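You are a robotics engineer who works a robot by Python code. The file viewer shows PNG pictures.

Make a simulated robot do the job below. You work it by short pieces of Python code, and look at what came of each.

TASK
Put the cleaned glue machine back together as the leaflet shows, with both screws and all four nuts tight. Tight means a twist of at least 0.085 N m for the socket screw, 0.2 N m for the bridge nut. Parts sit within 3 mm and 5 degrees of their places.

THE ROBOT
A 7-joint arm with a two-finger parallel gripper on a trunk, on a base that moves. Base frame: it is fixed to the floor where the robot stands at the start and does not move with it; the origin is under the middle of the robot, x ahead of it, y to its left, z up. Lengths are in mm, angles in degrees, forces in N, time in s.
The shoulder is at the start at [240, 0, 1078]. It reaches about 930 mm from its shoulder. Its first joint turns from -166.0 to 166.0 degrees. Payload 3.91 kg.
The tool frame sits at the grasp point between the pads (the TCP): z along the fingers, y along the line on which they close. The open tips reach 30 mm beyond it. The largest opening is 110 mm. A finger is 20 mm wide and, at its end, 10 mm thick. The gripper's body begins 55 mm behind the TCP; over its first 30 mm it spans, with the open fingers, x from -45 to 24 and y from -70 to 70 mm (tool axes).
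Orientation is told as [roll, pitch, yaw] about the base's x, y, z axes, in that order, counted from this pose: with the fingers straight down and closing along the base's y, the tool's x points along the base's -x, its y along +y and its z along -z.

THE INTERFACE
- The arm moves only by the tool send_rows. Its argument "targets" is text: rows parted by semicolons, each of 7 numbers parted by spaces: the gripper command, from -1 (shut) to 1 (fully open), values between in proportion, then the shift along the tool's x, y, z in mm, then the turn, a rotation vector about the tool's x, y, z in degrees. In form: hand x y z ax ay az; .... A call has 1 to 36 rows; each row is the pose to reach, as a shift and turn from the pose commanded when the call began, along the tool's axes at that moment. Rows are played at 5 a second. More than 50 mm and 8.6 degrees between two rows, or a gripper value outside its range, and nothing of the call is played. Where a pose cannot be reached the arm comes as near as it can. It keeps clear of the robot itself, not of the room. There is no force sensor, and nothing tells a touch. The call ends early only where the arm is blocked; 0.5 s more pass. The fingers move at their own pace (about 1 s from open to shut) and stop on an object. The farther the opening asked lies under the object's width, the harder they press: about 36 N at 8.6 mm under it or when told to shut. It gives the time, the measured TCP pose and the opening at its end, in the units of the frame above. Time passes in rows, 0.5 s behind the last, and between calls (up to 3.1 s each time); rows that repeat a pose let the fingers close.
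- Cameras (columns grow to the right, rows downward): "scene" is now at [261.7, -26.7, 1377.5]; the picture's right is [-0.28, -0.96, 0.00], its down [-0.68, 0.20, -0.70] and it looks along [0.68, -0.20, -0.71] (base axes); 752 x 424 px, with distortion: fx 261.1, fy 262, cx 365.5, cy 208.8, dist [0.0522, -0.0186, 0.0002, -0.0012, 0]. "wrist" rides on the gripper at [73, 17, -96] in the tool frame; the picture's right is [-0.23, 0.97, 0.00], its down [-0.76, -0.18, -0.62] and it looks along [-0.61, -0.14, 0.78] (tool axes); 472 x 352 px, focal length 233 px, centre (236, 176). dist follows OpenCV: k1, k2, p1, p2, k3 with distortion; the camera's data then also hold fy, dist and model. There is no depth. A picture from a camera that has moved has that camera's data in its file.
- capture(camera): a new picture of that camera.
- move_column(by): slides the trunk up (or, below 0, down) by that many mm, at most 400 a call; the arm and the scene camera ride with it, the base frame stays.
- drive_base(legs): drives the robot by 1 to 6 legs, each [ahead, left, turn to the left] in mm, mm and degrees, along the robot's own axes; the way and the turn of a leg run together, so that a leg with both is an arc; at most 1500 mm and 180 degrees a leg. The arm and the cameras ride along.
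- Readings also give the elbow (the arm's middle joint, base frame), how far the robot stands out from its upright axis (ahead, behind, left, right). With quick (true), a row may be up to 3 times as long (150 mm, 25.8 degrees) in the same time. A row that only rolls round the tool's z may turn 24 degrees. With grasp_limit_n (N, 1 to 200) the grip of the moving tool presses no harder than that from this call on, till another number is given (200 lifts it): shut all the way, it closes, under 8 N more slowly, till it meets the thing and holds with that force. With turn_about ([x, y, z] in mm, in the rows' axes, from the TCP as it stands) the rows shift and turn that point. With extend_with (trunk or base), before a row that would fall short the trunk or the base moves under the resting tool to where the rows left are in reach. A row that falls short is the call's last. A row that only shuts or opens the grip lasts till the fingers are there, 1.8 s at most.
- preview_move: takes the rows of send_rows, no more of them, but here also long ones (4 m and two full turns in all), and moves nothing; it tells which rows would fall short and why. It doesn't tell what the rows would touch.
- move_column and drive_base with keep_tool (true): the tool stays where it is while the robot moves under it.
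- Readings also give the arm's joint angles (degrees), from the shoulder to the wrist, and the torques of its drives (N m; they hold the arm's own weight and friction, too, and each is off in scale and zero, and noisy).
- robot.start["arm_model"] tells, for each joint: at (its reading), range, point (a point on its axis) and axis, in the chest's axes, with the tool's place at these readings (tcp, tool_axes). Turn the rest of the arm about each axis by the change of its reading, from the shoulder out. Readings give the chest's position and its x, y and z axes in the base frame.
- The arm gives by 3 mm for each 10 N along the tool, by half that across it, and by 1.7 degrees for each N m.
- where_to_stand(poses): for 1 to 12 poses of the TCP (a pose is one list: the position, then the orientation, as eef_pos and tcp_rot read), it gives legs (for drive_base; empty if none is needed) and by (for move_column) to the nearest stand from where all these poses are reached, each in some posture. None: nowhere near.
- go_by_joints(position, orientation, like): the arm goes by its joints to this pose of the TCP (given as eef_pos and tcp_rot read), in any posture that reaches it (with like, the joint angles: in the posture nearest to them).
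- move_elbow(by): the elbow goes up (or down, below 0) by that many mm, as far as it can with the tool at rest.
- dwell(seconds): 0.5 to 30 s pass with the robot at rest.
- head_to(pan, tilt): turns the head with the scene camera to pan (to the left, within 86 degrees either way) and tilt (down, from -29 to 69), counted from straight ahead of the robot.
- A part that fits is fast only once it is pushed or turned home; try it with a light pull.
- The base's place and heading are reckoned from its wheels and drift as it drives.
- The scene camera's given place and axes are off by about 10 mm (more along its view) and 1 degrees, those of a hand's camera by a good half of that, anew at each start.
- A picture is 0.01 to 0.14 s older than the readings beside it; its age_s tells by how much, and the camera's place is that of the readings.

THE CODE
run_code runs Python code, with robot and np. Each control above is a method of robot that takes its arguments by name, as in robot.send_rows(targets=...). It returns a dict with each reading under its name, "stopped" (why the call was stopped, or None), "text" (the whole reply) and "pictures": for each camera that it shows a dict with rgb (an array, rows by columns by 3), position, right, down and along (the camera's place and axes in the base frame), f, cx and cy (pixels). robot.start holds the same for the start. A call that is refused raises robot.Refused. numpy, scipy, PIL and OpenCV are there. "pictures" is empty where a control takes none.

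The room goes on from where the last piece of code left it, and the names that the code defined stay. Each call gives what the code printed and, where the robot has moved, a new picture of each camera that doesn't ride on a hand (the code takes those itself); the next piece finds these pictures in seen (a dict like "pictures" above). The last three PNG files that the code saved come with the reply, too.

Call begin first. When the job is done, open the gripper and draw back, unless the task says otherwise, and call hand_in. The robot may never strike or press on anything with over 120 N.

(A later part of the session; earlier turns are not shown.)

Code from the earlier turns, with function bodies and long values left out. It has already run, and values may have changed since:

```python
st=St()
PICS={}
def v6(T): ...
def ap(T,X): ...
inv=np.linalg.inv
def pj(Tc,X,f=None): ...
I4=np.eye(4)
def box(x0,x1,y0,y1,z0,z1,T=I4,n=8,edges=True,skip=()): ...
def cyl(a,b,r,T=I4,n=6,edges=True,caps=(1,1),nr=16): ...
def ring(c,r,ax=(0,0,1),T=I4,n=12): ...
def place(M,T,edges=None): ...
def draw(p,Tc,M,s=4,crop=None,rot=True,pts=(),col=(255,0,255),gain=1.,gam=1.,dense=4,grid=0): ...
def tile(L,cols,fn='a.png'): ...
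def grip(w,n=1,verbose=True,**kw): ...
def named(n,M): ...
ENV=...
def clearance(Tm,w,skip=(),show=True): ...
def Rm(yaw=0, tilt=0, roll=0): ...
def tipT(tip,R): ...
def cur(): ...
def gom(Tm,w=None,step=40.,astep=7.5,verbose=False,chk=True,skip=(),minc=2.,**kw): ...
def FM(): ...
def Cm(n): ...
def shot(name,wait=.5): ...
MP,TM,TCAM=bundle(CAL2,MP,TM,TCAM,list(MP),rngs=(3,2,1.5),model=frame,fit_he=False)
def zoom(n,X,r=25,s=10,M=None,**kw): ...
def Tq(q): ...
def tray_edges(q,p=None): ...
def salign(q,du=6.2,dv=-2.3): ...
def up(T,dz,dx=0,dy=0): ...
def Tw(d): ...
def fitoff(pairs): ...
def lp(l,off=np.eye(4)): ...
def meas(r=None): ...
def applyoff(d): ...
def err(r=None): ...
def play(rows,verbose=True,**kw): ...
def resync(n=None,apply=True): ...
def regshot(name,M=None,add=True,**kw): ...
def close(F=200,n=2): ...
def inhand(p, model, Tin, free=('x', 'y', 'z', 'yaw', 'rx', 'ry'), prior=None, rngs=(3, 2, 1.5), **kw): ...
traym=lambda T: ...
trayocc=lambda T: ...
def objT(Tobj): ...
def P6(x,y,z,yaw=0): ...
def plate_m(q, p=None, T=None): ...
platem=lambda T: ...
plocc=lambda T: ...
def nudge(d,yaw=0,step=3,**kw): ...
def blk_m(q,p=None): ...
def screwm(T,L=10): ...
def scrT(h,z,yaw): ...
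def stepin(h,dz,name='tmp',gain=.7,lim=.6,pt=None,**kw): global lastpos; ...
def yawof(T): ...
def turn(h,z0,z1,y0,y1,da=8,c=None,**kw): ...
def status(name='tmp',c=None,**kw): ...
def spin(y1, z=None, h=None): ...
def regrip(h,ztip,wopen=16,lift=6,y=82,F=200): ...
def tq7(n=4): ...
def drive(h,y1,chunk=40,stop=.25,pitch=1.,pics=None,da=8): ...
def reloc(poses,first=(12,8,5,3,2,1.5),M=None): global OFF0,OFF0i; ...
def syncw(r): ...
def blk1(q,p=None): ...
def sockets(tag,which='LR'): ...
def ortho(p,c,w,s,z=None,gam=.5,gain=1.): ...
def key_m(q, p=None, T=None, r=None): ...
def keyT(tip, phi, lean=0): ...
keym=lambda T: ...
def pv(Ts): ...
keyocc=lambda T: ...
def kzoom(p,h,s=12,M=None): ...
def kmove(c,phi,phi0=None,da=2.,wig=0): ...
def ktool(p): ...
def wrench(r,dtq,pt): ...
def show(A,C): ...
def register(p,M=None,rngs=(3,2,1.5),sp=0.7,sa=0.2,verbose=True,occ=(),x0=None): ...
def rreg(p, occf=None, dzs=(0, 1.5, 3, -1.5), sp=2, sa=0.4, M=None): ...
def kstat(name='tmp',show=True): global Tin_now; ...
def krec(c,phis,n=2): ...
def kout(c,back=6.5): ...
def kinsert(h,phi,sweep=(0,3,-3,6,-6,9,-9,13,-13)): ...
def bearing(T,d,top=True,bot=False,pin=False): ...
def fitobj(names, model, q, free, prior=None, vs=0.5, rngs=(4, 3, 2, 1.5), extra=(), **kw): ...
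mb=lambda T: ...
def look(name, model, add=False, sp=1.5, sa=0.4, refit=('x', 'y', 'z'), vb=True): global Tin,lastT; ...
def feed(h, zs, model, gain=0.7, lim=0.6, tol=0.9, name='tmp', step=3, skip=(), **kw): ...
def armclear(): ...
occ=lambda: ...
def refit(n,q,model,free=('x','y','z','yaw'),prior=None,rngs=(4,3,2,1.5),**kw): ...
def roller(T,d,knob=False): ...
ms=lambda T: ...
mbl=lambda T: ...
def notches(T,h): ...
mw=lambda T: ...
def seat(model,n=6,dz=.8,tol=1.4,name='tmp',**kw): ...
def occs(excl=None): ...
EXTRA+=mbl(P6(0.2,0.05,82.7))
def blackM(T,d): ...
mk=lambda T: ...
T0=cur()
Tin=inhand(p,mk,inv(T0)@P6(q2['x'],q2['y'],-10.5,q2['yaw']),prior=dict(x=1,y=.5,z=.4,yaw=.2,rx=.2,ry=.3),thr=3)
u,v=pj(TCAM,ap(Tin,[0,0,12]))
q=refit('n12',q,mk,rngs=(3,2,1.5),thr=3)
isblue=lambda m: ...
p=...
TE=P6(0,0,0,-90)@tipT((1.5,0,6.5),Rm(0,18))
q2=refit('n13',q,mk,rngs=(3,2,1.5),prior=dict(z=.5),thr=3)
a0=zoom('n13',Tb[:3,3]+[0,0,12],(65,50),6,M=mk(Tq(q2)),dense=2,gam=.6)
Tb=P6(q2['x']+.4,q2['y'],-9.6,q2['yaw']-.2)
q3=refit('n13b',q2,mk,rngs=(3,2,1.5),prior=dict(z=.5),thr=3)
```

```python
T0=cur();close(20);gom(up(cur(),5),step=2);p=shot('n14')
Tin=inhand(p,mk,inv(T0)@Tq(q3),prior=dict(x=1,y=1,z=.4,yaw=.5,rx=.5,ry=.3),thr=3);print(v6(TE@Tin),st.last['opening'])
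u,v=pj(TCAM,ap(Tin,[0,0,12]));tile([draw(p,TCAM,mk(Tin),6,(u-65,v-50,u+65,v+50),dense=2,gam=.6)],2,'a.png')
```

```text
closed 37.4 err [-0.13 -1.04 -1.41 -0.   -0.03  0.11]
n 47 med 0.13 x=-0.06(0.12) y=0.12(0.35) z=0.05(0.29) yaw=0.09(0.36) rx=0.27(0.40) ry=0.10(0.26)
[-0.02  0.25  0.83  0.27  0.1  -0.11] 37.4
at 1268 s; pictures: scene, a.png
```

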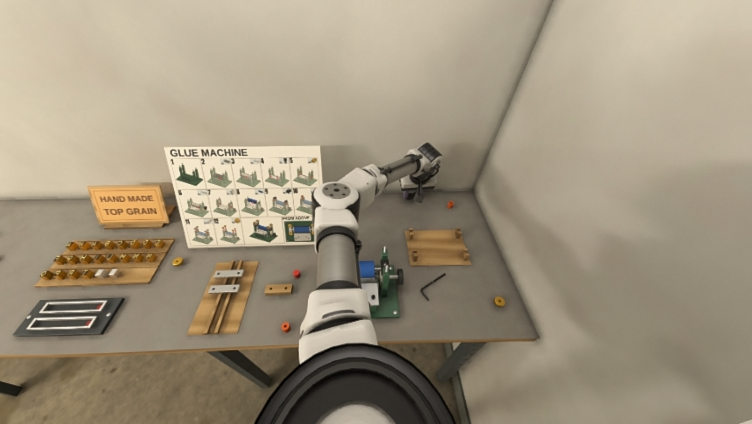

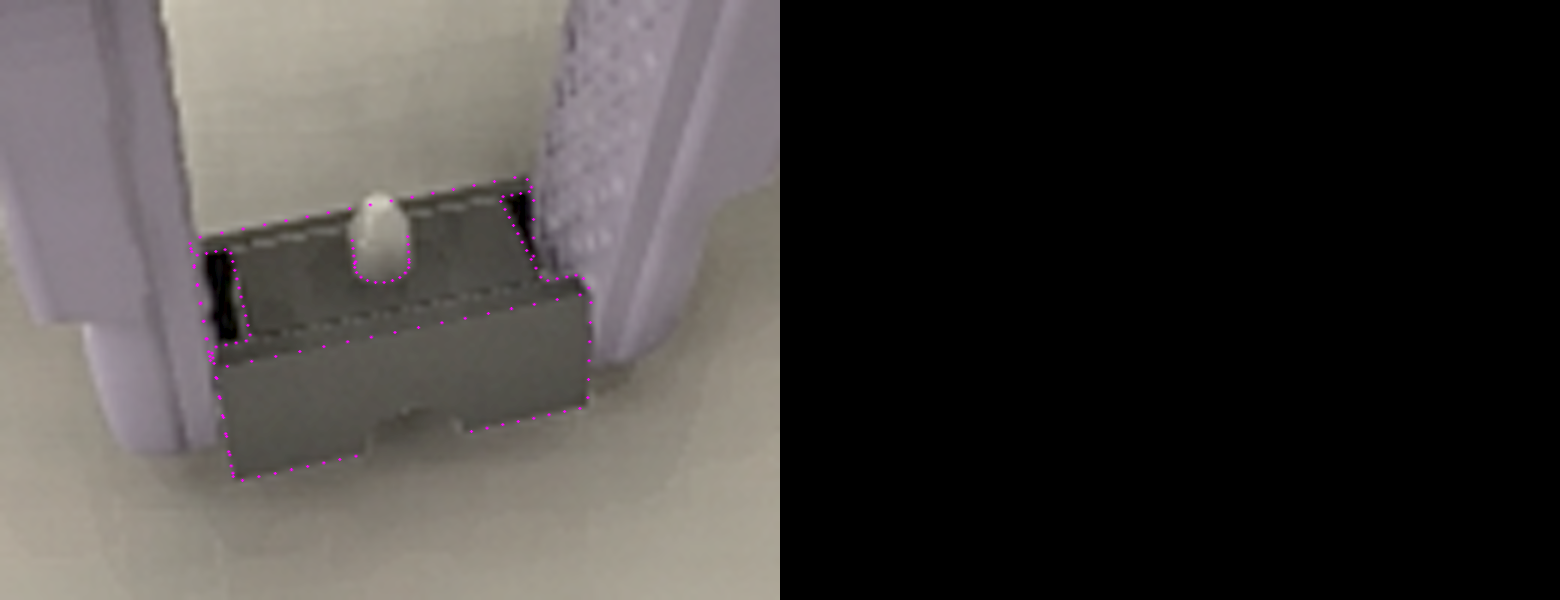

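```python
gom(up(cur(),20,-10),step=8);gom(objT(P6(250,-130,15,70)),step=15);gom(objT(P6(250,-130,-6,70)),step=6);print(st.last['joint torques'])
gom(objT(P6(250,-130,-10.3,70)),step=1.5);st.last=robot.dwell(seconds=.5);print(err(),st.last['joint torques'])
grip(54,2,grasp_limit_n=200);gom(up(cur(),30),step=10);shot('n15');qk2=refit('n15',dict(x=250,y=-130,z=-10,yaw=70),mk,thr=3)
a0=zoom('n15',(250,-130,0),(65,50),5,M=mk(Tq(qk2)),dense=2,gam=.6)
ENV['black2']=named('black2',[box(-19,19,-10.5,10.5,0,25,Tq(qk2))])
EXTRA[:]=[m for m in EXTRA if not isblue(m)]+mk(P6(0,-75,83))
gom([tipT((220,-110,180),Rm(0)),tipT((0,0,175),Rm(0))],w=108);gom(tipT((0,1,112),Rm(0)),step=15,minc=.5)
def bluepos(name):
    p=regshot(name,occ=place(mbl(P6(0,1,82.7)),I4,False),sp=1.5)
    return fitobj([name],lambda q:mbl(Tq(q)),dict(x=0,y=1,z=82.7,yaw=0,rx=0),['x','y','z'],extra=occs(),rngs=(4,3,2,1.5),prior=dict(x=.3,z=.3))[0]
qq=bluepos('n16')
tile([a0,draw(PICS['n16'],Cm('n16'),FM()+mbl(Tq(qq)),2.5,gam=.8,dense=2)],1,'a.png')
```

```text
[-0.01, 13.87, -10.31, 1.05, 0.3, 0.39, 0.01]
[-0.02 -1.01  0.62 -0.17 -0.04 -0.08] [-0.5, 13.42, -9.21, 1.14, 0.02, 0.12, -0.01]
open 54.4 err [ 1.33  2.21 -0.83]
n 65 med 0.10 x=250.28(0.17) y=-130.05(0.10) z=-9.67(0.22) yaw=70.09(0.24)
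reg n 359 med 0.28 dtip [ 0.47 -1.22 -1.4 ] drot [ 0.   -0.   -0.05] sd [0.06 0.08 0.09]
n 65 med 0.16 x=0.56(0.07) y=2.48(0.07) z=82.53(0.14)
at 1280 s; pictures: scene, a.png
```

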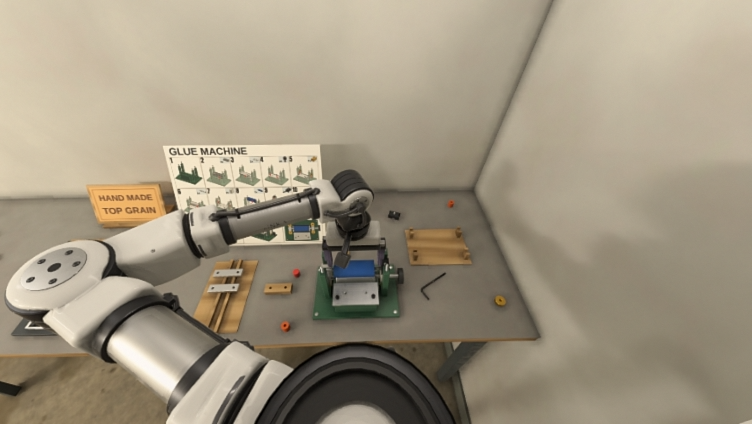

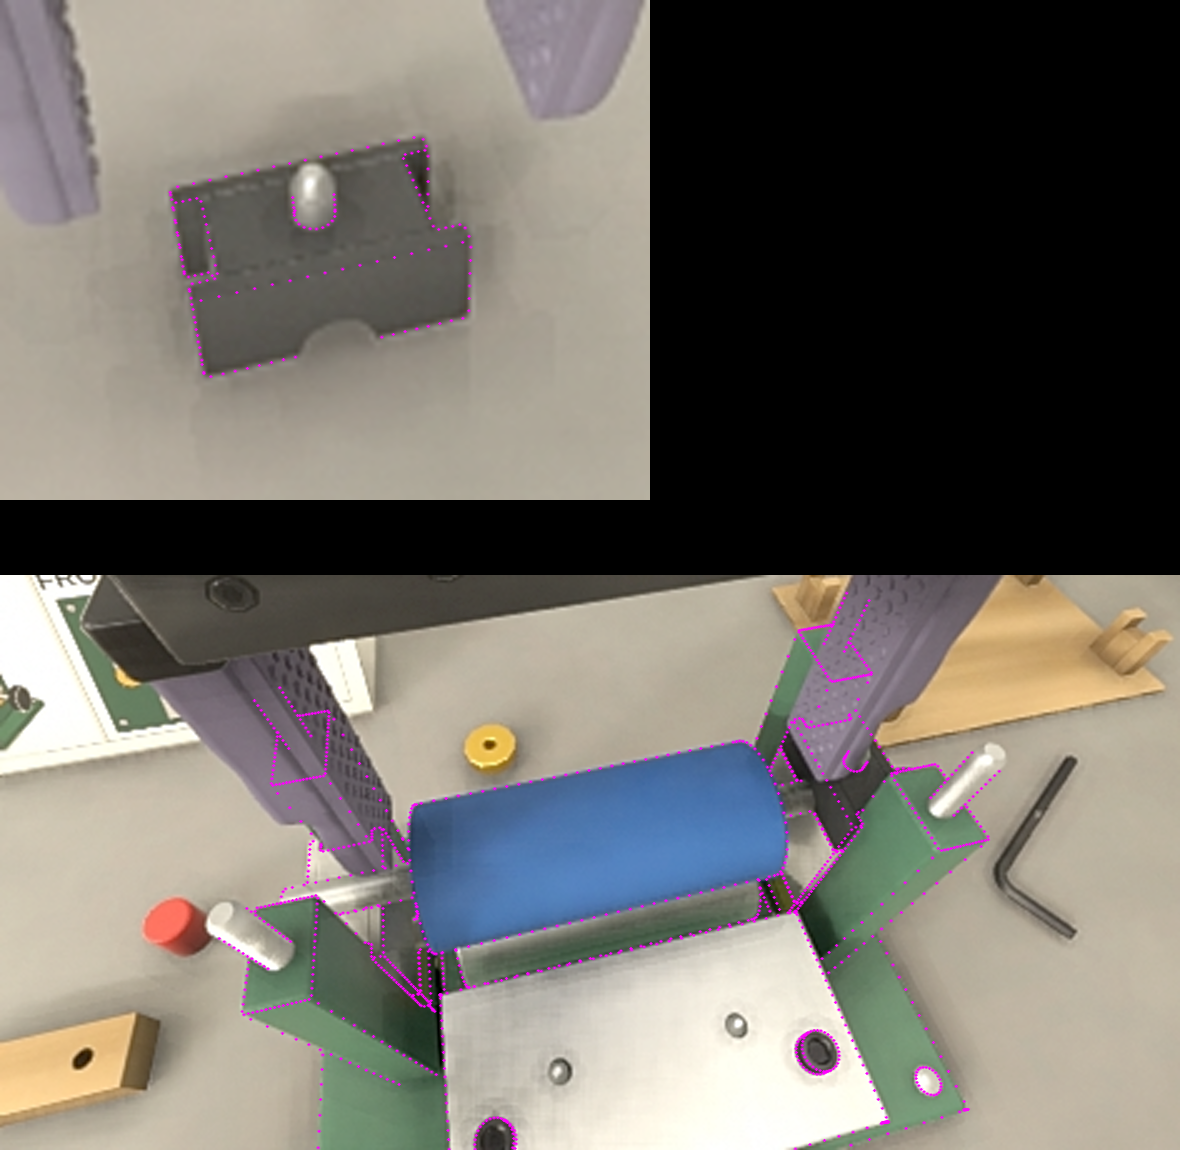

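```python
del ENV['blue']
gom(tipT((-.3,3.2,108),Rm(0)),step=2,minc=.3);gom(tipT((-.3,3.2,101.5),Rm(0)),step=2,minc=.3);qq=bluepos('n17')
close(12);qq=bluepos('n17');print(st.last['joint torques'])
nudge([0,-.2-qq['y'],0],step=.7,minc=.3);qq=bluepos('n17');print(st.last['joint torques'])
if abs(qq['y']+.2)>.5: nudge([0,-.2-qq['y'],0],step=.7,minc=.3);qq=bluepos('n17')
grip(107,2,grasp_limit_n=200);gom(up(cur(),25),step=6,minc=.3);qq=bluepos('n18')
tile([draw(PICS['n18'],Cm('n18'),FM()+mbl(Tq(qq)),3,gam=.8,dense=2)],1,'a.png')
```

```text
reg n 348 med 0.24 dtip [ 0.91 -0.83  0.16] drot [-0.01  0.01 -0.04] sd [0.05 0.07 0.08]
n 63 med 0.13 x=0.56(0.07) y=2.55(0.07) z=82.59(0.13)
closed 99.8 err [ 1.13 -2.04 -0.52  0.01 -0.14  0.03]
reg n 343 med 0.27 dtip [ 0.92 -0.77  0.15] drot [-0.02  0.01 -0.04] sd [0.05 0.07 0.08]
n 56 med 0.13 x=0.56(0.08) y=2.33(0.08) z=82.59(0.15)
[-0.51, 9.91, -8.82, 0.02, -0.08, -0.02, 0.04]
reg n 352 med 0.27 dtip [ 0.89 -0.42  0.15] drot [ 0.03  0.03 -0.02] sd [0.05 0.07 0.08]
n 58 med 0.13 x=0.55(0.08) y=0.20(0.09) z=82.55(0.15)
[-0.51, 9.87, -8.77, 0.57, -0.34, 0.32, 0.08]
open 106.8 err [0.23 1.61 1.15]
reg n 383 med 0.26 dtip [ 0.58 -0.69 -0.71] drot [ 0.01  0.08 -0.02] sd [0.07 0.1  0.1 ]
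n 70 med 0.13 x=0.55(0.08) y=0.30(0.07) z=82.17(0.16)
at 1289 s; pictures: scene, a.png
```

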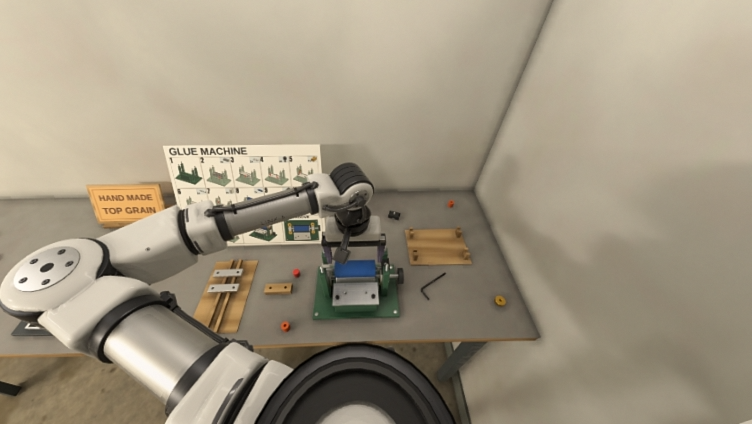

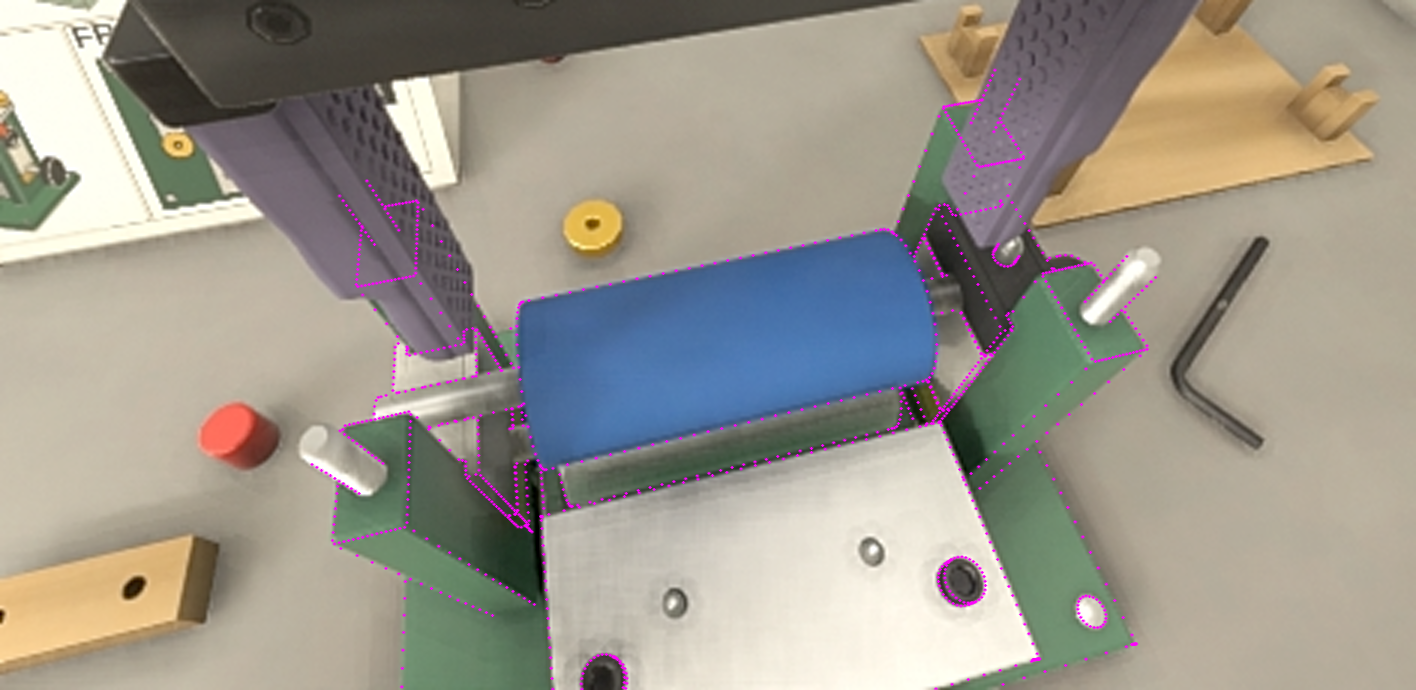

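```python
ENV['blue']=named('blue',mbl(P6(0,0.3,82.8)))
TG=tipT((-1,0,9.5),Rm(0,-20));q=qk2;Tb=Tq(q);clearance(Tb@TG,36)
gom([tipT((0,0,180),Rm(0)),tipT((220,-110,160),Rm(40,-10)),up(Tb@TG,45)],w=36);gom(up(Tb@TG,22));shot('n19');q=refit('n19',q,mk,rngs=(3,2,1.5),thr=3);Tb=P6(q['x'],q['y'],q['z']-.4,q['yaw'])
gom(up(Tb@TG,6),step=8);gom(Tb@TG,step=3);shot('n20');q2=refit('n20',q,mk,rngs=(3,2,1.5),prior=dict(z=.7),thr=3);print(err(),st.last['joint torques'])
assert abs(q2['x']-q['x'])<1.5 and abs(q2['y']-q['y'])<1.5
T0=cur();close();del ENV['black2'];gom(up(cur(),6),step=3);gom(up(cur(),50),step=15);p=shot('n21')
Tin=inhand(p,mk,inv(T0)@Tq(q2),prior=dict(x=1,y=.5,z=.4,yaw=.2,rx=.2,ry=.3),thr=3);print(v6(TG@Tin),st.last['opening'])
assert st.last['opening']>18
u,v=pj(TCAM,ap(Tin,[0,0,12]));a0=draw(p,TCAM,mk(Tin),7,(u-55,v-50,u+55,v+50),dense=2,gam=.6)
gom([objT(P6(180,-80,175,40)),objT(P6(40,50,175,0)),objT(P6(0,75,165,0))],verbose=True);armclear()
gom(objT(P6(0,75,126,0)),step=15);p=look('n22',mk,refit=('x','y','z'))
p=feed((0,75),[123,121.5],mk,name='n23',gain=.6,tol=1.4)
tile([a0,zoom('n23',lastT[:3,3]+[0,0,10],(55,50),7,M=FM()+mk(lastT),gam=.7,dense=2)],2,'a.png')
```

```text
clear [(6.4, 'fL', 'table'), (6.4, 'fR', 'table'), (30.3, 'j6', 'wallB'), (47.7, 'body', 'wallB')]
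n 81 med 0.18 x=250.60(0.08) y=-130.25(0.06) z=-9.58(0.26) yaw=69.71(0.22)
n 82 med 0.17 x=249.85(0.08) y=-129.38(0.06) z=-9.16(0.36) yaw=70.05(0.19)
[ 0.09 -1.04 -0.35  0.1  -0.21 -0.08] [-0.69, 16.45, -9.58, 1.08, -0.64, 0.09, 0.0]
closed 19.9 err [ 0.09 -1.04 -0.35  0.1  -0.21 -0.08]
n 59 med 0.25 x=-0.17(0.07) y=-0.88(0.09) z=0.10(0.30) yaw=-0.22(0.15) rx=-0.07(0.19) ry=-0.36(0.25)
[ 0.38  0.13  0.92 -0.07 -0.37  0.12] 19.9
 tip [ -1.33  74.86 173.59] err [ 0.74 -0.94  0.04 -0.07 -0.1   0.02] open 19.9 J [-65.8, 103.0, 90.4, 117.1, -116.1, -98.0, -46.1]
elbow [-191.34  308.6   429.28] forearm axis to leaflet 239.0
obj [  0.57  74.33 125.38  -0.07   0.06   0.13] cmd [  0.  75. 126.] slip [ 0.31 -0.11 -0.18  0.   -0.   -0.  ] tq [-0.77, 11.53, -9.47, -0.87, -0.52, -0.4]
obj [  0.58  74.38 123.05  -0.09   0.07   0.12] cmd [ -0.34  75.4  123.62] slip [ 0.28 -0.12 -0.12  0.   -0.   -0.  ] tq [-0.45, 11.5, -9.55, -0.94, -0.49, -0.42]
obj [ -0.32  74.49 121.58  -0.08   0.1    0.12] cmd [ -0.68  75.77 122.1 ] slip [ 0.35 -0.08 -0.17  0.   -0.   -0.  ] tq [-0.24, 11.19, -9.6, -0.6, -0.47, -0.4]
at 1306 s; pictures: scene, a.png
```

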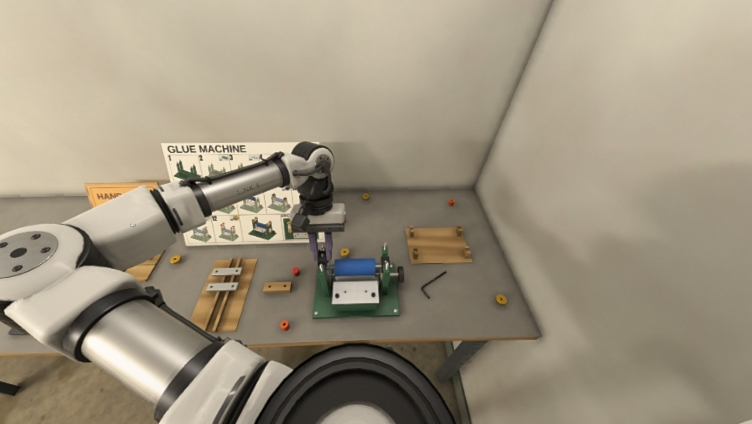

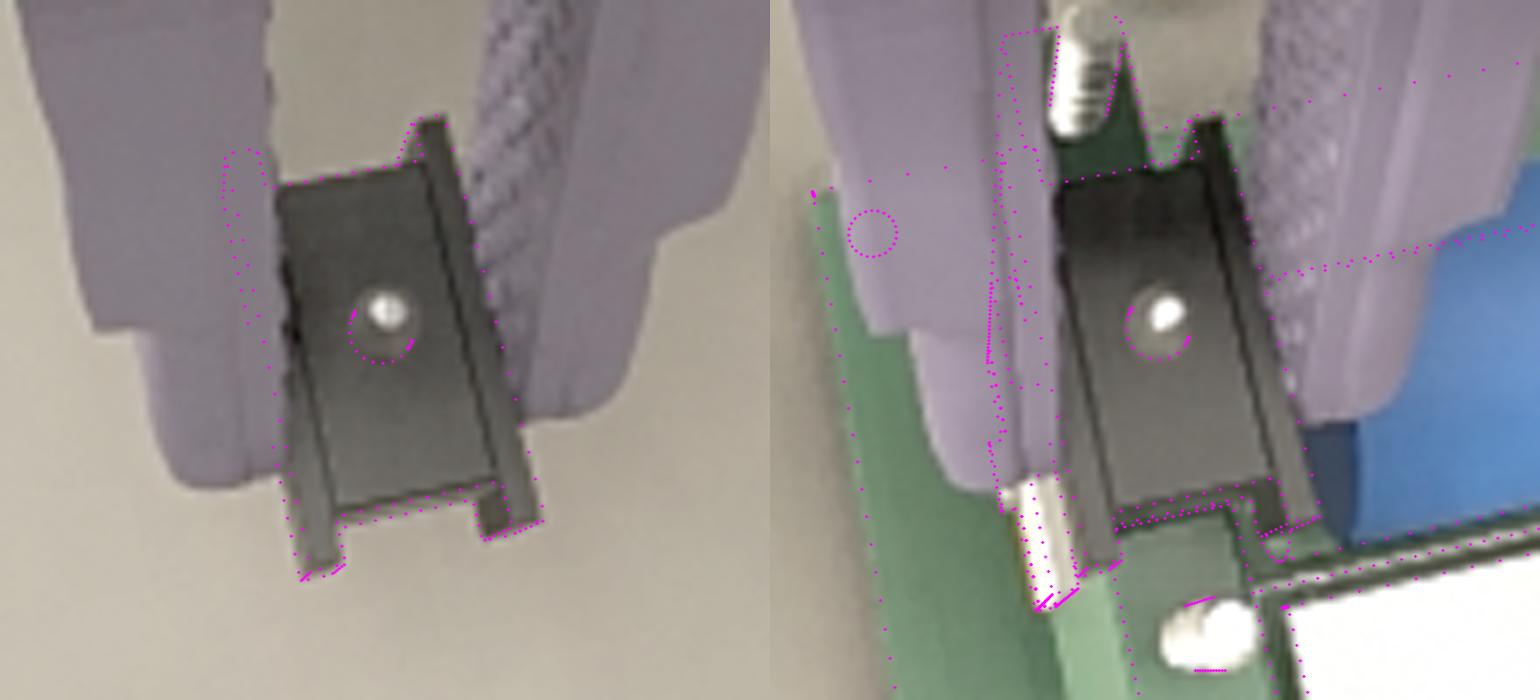

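```python
EXTRA+=mbl(P6(0.3,0.3,82.7))
p=feed((0,75),[121.3,121],mk,name='n24',gain=.7,tol=1.4)
p=feed((0,75),[119.5,118,116.5,113],mk,name='n24',gain=.3,tol=1.2)
if lastT[2,3]<114.5: p=feed((0,75),[104,94,88,85],mk,name='n24',gain=.1,tol=1.2)
if lastT[2,3]<86: p=seat(mk,name='n24',tol=1.1)
tile([zoom('n24',lastT[:3,3]+[0,0,10],(60,50),7,gam=.7),zoom('n24',lastT[:3,3]+[0,0,10],(60,50),7,M=FM()+mk(lastT),gam=.7,dense=2)],2,'a.png')
```

```text
obj [  0.66  75.38 121.8   -0.03   0.08   0.12] cmd [ -0.46  76.13 121.82] slip [ 0.25 -0.1  -0.08  0.   -0.   -0.  ] tq [-0.46, 11.5, -9.58, -0.49, -0.49, -0.43]
obj [ -0.4   75.53 121.89   0.01   0.11   0.11] cmd [ -0.92  75.86 121.52] slip [ 0.16  0.02 -0.02  0.   -0.   -0.  ] tq [-0.27, 11.35, -9.35, -0.79, -0.54, -0.42]
obj [ -0.49  74.44 118.69  -0.04   0.11   0.1 ] cmd [ -0.8   75.7  119.12] slip [ 0.11 -0.07 -0.04  0.   -0.   -0.  ] tq [-0.56, 11.37, -9.39, -0.85, -0.5, -0.44]
obj [ -0.18  74.46 117.72   0.     0.11   0.11] cmd [ -0.66  75.87 118.03] slip [ 0.26 -0.08 -0.08  0.   -0.   -0.  ] tq [-0.57, 11.1, -9.19, -0.42, -0.65, -0.45]
obj [  0.07  75.32 116.46   0.02   0.08   0.09] cmd [ -0.6   76.04 116.67] slip [-0.03 -0.01  0.07  0.   -0.   -0.  ] tq [-0.48, 11.94, -9.13, -0.42, -0.6, -0.48]
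obj [  0.27  75.36 113.34   0.02   0.09   0.09] cmd [ -0.62  75.94 113.19] slip [ 0.2   0.06  0.13  0.   -0.   -0.  ] tq [-0.69, 11.38, -9.58, -0.61, -0.53, -0.48]
obj [  0.36  75.24 103.61   0.02   0.13   0.11] cmd [ -0.65  75.9  103.85] slip [ 0.32 -0.08  0.08  0.   -0.   -0.  ] tq [-0.66, 11.96, -9.4, -0.23, -0.54, -0.4]
obj [-0.01 74.97 93.38  0.07  0.15  0.14] cmd [-0.69 75.88 94.05] slip [-0.01  0.   -0.02  0.   -0.   -0.  ] tq [-0.19, 11.47, -9.43, -0.09, -0.62, -0.48]
obj [ 0.33 75.1  87.74  0.02 -0.02  0.21] cmd [-0.69 75.88 88.36] slip [ 0.5  -0.14 -0.09  0.   -0.   -0.  ] tq [-0.45, 11.22, -8.55, 0.21, -1.01, -0.89]
obj [ 0.46 75.14 84.71  0.05  0.17  0.13] cmd [-0.72 75.87 85.49] slip [ 0.47 -0.13 -0.06  0.   -0.   -0.  ] tq [-0.44, 11.52, -9.27, 0.14, -0.67, -0.44]
obj [ 0.48 75.1  84.71  0.04  0.17  0.14] cmd [-0.72 75.87 84.69] slip [ 0.49 -0.13 -0.07  0.   -0.   -0.  ] tq [-0.47, 11.72, -9.53, 0.07, -0.58, -0.5]
obj [ 0.37 75.15 83.89  0.01  0.02  0.19] cmd [-0.72 75.87 83.89] slip [ 0.49 -0.12 -0.09  0.   -0.   -0.  ] tq [-0.83, 11.32, -8.29, 0.45, -0.98, -0.9]
obj [ 0.41 75.11 83.42  0.03  0.14  0.14] cmd [-0.72 75.87 83.09] slip [ 0.45 -0.16 -0.06  0.   -0.   -0.  ] tq [-0.39, 11.23, -8.41, 0.04, -0.51, -0.35]
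obj [ 0.42 75.16 83.43  0.06 -0.07  0.15] cmd [-0.72 75.87 82.29] slip [ 0.5  -0.11 -0.06  0.   -0.   -0.  ] tq [-0.92, 10.7, -7.05, 0.56, -0.66, -0.51]
at 1321 s; pictures: scene, a.png
```

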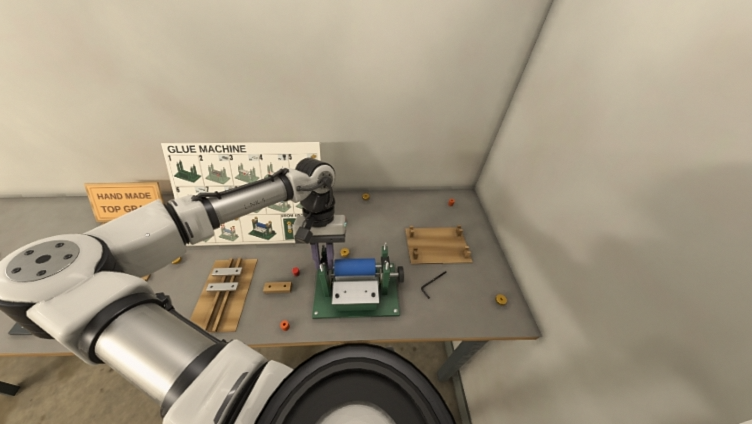

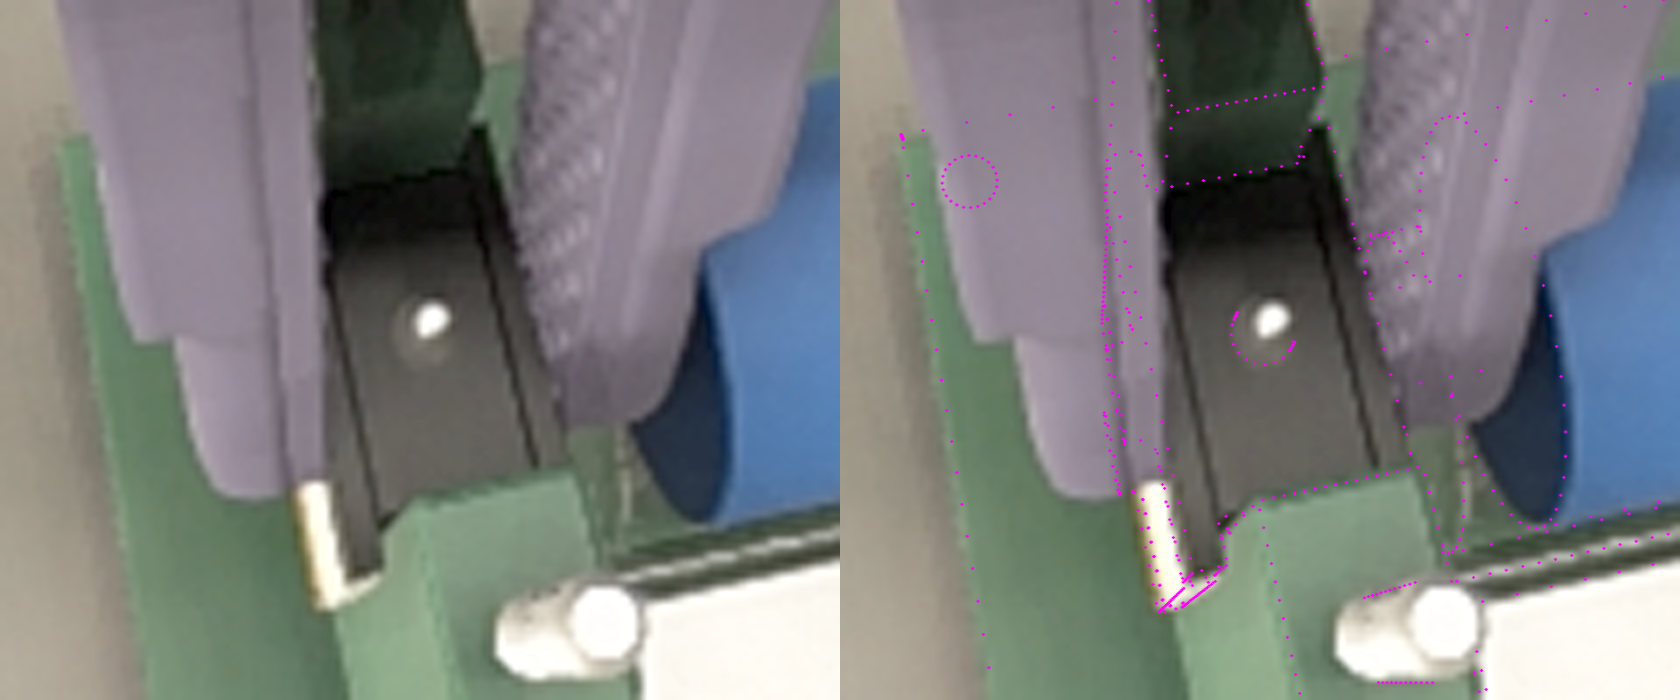

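```python
nudge([.3,0,1],step=1,minc=.3);grip(23.5,2);nudge([0,.5,0],minc=.3);gom(up(cur(),25),step=5,minc=.3);gom(up(cur(),70),step=20)
ENV['blackL']=named('blackL',[box(-19,19,64.5,85.5,83,99),cyl((0,75,99),(0,75,108),3)])
EXTRA[:]=[m for m in EXTRA if not isblue(m)]+mk(P6(0,75,83.01))
gom(tipT((0,0,170),Rm(0)),w=70);gom(tipT((0,0,135),Rm(0)));qq=bluepos('n25')
for Y in(75,-75):
    fitobj(['n25'],lambda q:mk(Tq(q)),dict(x=0,y=Y,z=83,yaw=0),['x','y','z','yaw'],extra=occs(lambda m:abs(m['T'][2,3]-83)<.05),rngs=(2,1.5),prior=dict(x=.3,y=.3),thr=3)
tile([draw(PICS['n25'],Cm('n25'),FM()+mbl(Tq(qq)),3,gam=.8,dense=2)],1,'a.png')
```

```text
open 23.8 err [0.07 2.19 1.22]
reg n 452 med 0.24 dtip [ 0.78 -1.25 -1.14] drot [-0.22  0.23 -0.05] sd [0.08 0.1  0.09]
n 55 med 0.15 x=0.48(0.08) y=-1.41(0.09) z=82.25(0.18)
n 46 med 0.26 x=0.16(0.22) y=75.48(0.16) z=82.89(0.48) yaw=-0.08(0.28)
n 40 med 0.21 x=0.13(0.17) y=-75.21(0.23) z=83.50(0.44) yaw=0.09(0.37)
at 1328 s; pictures: scene, a.png
```

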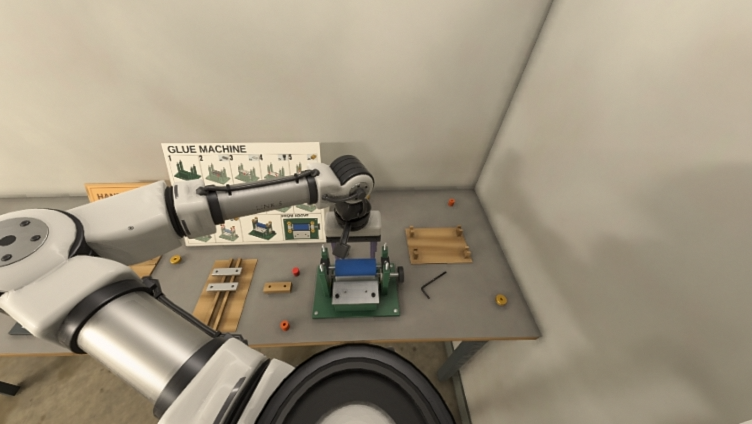

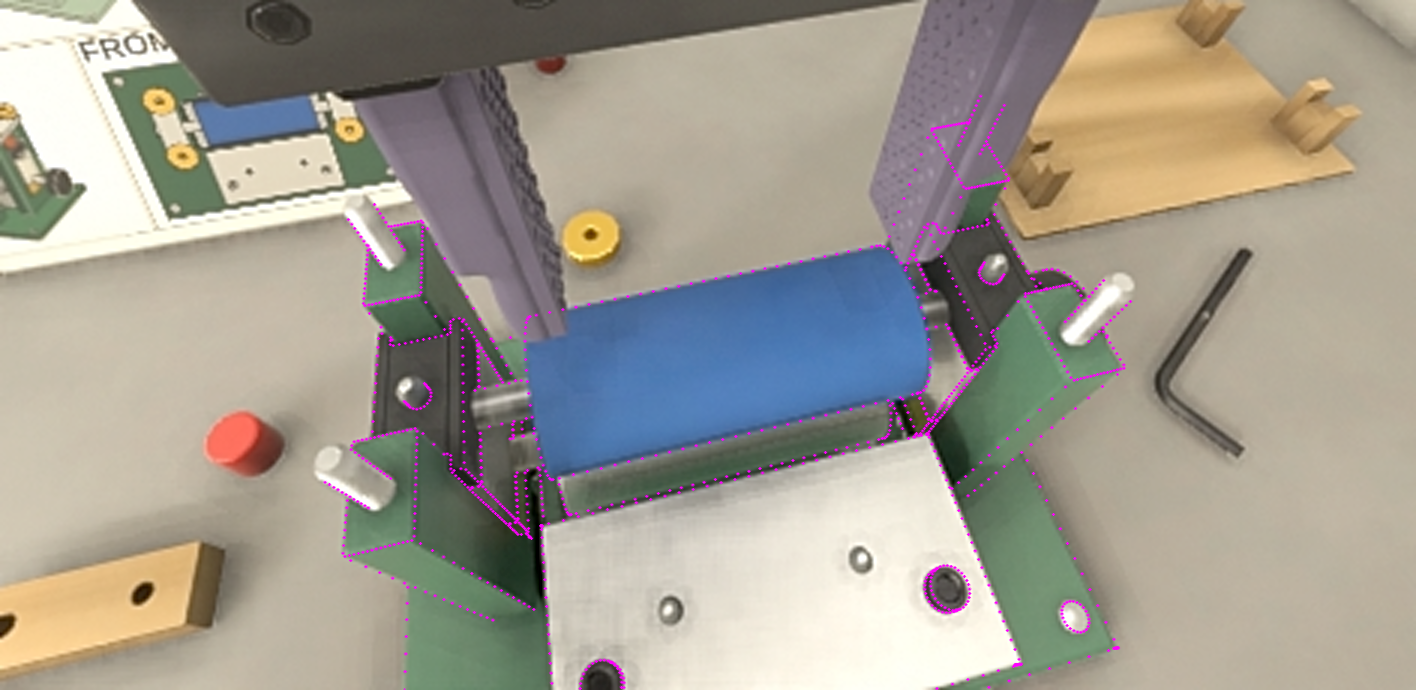

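```python
ENV.pop('blue');grip(108,2)
gom(tipT((-.5,-.3,110),Rm(0)),step=8,minc=.3);gom(tipT((-.5,-.5,102),Rm(0)),step=2,minc=.3);qq=bluepos('n26')
close(12);qq=bluepos('n26')
for i in range(3):
    if abs(qq['y'])<.3: break
    nudge([0,-qq['y'],0],step=.7,minc=.1);qq=bluepos('n26');print(st.last['joint torques'])
nudge([0,0,0],minc=.1);grip(107,2,grasp_limit_n=200);gom(up(cur(),25),step=6,minc=.1);qq=bluepos('n27')
qs2=fitobj(['n27'],lambda q:ms(Tq(q)),dict(x=0,y=0,z=41.2,yaw=0),['x','y','z'],extra=occs(lambda m:abs(m['T'][2,3]-41.2)<.01)+place(mbl(Tq(qq)),I4,False),rngs=(3,2,1.5),prior=dict(x=.3,z=.3))
EXTRA+=mbl(P6(0.3,qq['y'],82.7));ENV['blue']=named('blue',mbl(P6(0,qq['y'],82.8)))
gom(up(cur(),50),step=20,minc=.1)
tile([draw(PICS['n27'],Cm('n27'),FM(),3,gam=.8,dense=2)],1,'a.png')
```

```text
open 108.3 err [ 0.97  0.75 -0.75]
reg n 356 med 0.25 dtip [ 0.45 -0.51 -0.32] drot [-0.24  0.16 -0.06] sd [0.05 0.07 0.09]
n 57 med 0.15 x=0.53(0.08) y=-1.61(0.07) z=82.59(0.14)
closed 99.7 err [-0.01 -0.64 -1.92 -0.19  0.26  0.03]
reg n 359 med 0.30 dtip [ 0.48 -0.54 -0.44] drot [-0.34  0.16 -0.1 ] sd [0.05 0.07 0.09]
n 50 med 0.17 x=0.50(0.08) y=-1.23(0.09) z=82.52(0.16)
reg n 350 med 0.32 dtip [ 0.53 -1.04 -0.39] drot [-0.28  0.15 -0.08] sd [0.05 0.07 0.09]
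n 50 med 0.15 x=0.60(0.08) y=-0.52(0.08) z=82.49(0.16)
[-1.52, 9.57, -8.5, -0.82, -0.02, -0.1, 0.1]
reg n 354 med 0.31 dtip [ 0.65 -0.58 -0.47] drot [-0.32  0.13 -0.08] sd [0.05 0.07 0.09]
n 49 med 0.17 x=0.68(0.08) y=0.43(0.08) z=82.47(0.15)
[-0.57, 10.28, -8.43, -0.63, -0.04, -0.25, -0.05]
reg n 349 med 0.31 dtip [ 0.64 -0.14 -0.44] drot [-0.29  0.13 -0.08] sd [0.05 0.07 0.09]
n 49 med 0.19 x=0.69(0.08) y=0.45(0.09) z=82.47(0.15)
[-0.57, 9.96, -8.5, -0.57, -0.09, -0.15, 0.07]
open 106.7 err [-0.89  2.36 -0.15]
reg n 405 med 0.27 dtip [ 0.41 -0.23 -0.86] drot [-0.27  0.19 -0.03] sd [0.07 0.1  0.1 ]
n 61 med 0.13 x=0.73(0.08) y=0.62(0.07) z=82.10(0.16)
n 24 med 0.44 x=-0.88(0.11) y=0.04(0.18) z=40.91(0.26)
at 1341 s; pictures: scene, a.png
```

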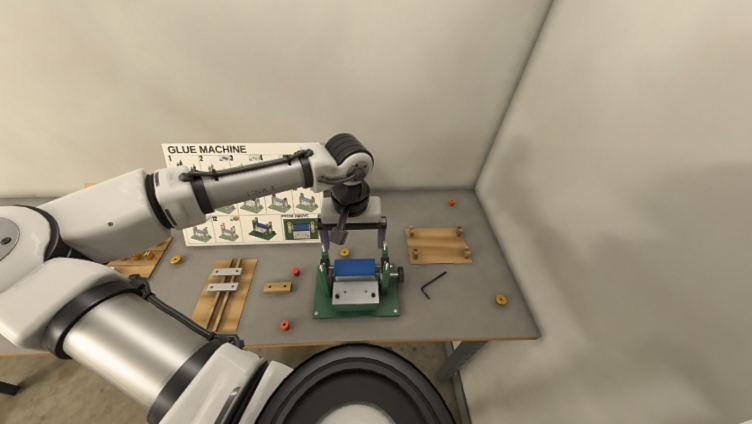

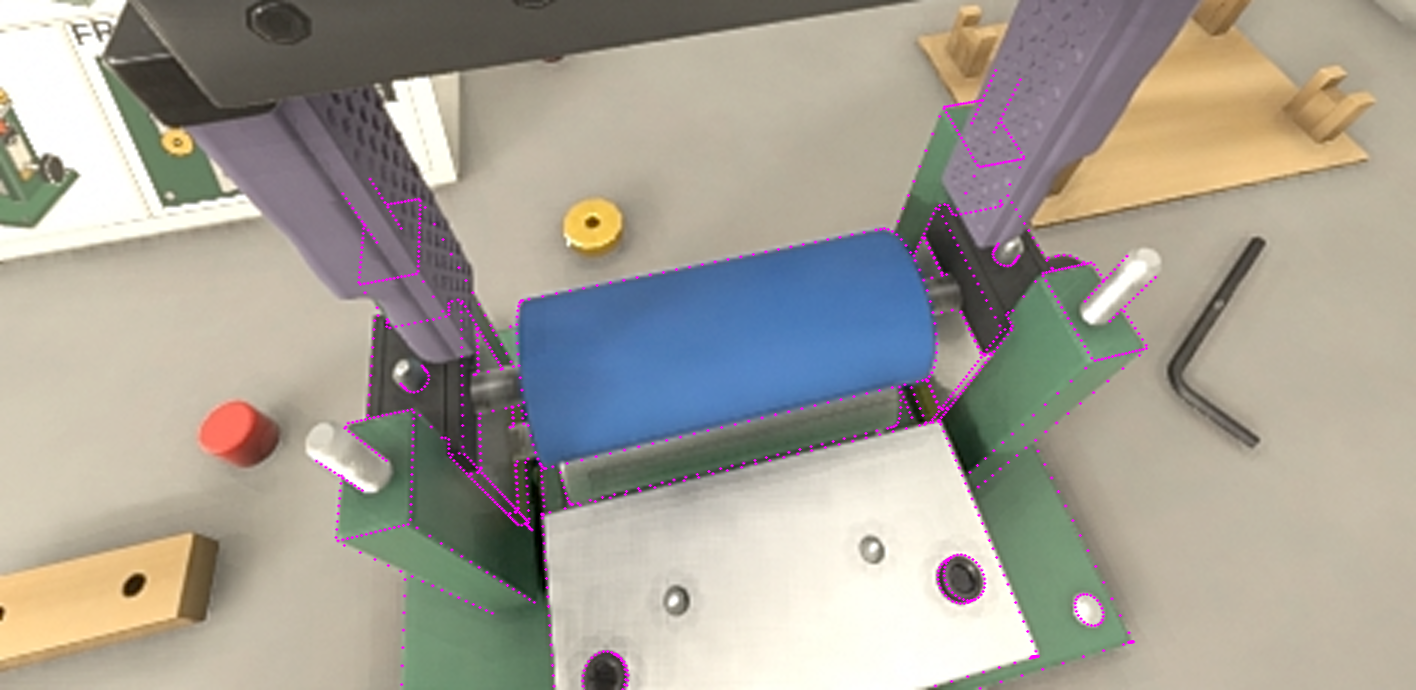

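```python
gom([tipT((0,0,185),Rm(0)),tipT((250,-300,150),Rm(0))],w=40)
ns=[]
for i,(tip,R) in enumerate([((285,-334,35),Rm(0,15)),((296,-325,35),Rm(70,0)),((292,-334,35),Rm(0,-5))]):
    gom(tipT(tip,R));shot('g%d'%i);ns.append('g%d'%i)
tile([zoom(n,(296,-334,2),(30,30),10,gam=.8,grid=10) for n in ns],3,'a.png')
```

```text
Traceback (most recent call last):
  File "code165", line 4, in <module>
    gom(tipT(tip,R));shot('g%d'%i);ns.append('g%d'%i)
    ~~~^^^^^^^^^^^^^
  File "code27", line 58, in gom
    if c[0][0]<minc: raise RuntimeError('clearance %s at tip %s'%(c[:3],tipof(inv(TM)@TT(p,R))))
                     ^^^^^^^^^^^^^^^^^^^^^^^^^^^^^^^^^^^^^^^^^^^^^^^^^^^^^^^^^^^^^^^^^^^^^^^^^^^
RuntimeError: clearance [(0.7, 'j6', 'wallB'), (23.7, 'fR', 'orange2'), (26.1, 'fL', 'orange2')] at tip [ 292.86 -332.28   34.98]
at 1349 s; pictures: scene
```

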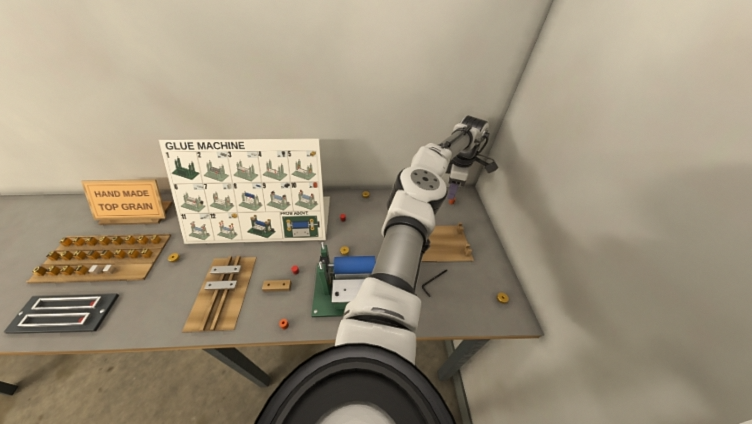

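```python
gom(tipT((294,-334,30),Rm(90,-20)),verbose=True);shot('g2');ns=['g0','g1','g2']
def springM(T,d): return [cyl((0,0,0),(0,0,d['h']),d['R'],T,n=5,nr=20),ring((0,0,d['h']),d['rb'],(0,0,1),T,10)]
q=dict(x=296,y=-334,z=-10,yaw=0,h=21,R=8.5,rb=3.2)
L=[zoom(n,(296,-334,2),(30,30),10,M=springM(Tq(q),q),gam=.8,grid=10,dense=2) for n in ns]
q,mod=fitobj(ns,lambda q:springM(Tq(q),q),q,['x','y','z','h','R','rb'],prior=dict(z=.3),rngs=(5,4,3,2,1.5))
tile(L+[zoom(n,(296,-334,2),(30,30),10,M=mod(q,PICS[n]),gam=.8,dense=2) for n in ns],3,'a.png')
```

```text
tip [ 294. -334.   30.] err [ 0.96 -0.28 -0.04 -0.19  0.05 -0.14] open 40.2 J [1.9, 84.2, 94.6, 46.9, -104.4, -69.3, -130.6]
n 146 med 0.09 x=296.22(0.33) y=-335.29(0.30) z=-9.92(0.29) h=19.31(0.22) R=9.03(0.04) rb=3.14(0.05) x0=0.55(0.36) y0=0.12(0.31) z0=0.23(0.40) x1=-0.03(0.32) y1=-0.31(0.31) z1=-0.13(0.43) x2=-0.51(0.32) y2=0.15(0.30) z2=0.12(0.46)
at 1350 s; pictures: scene, a.png
```

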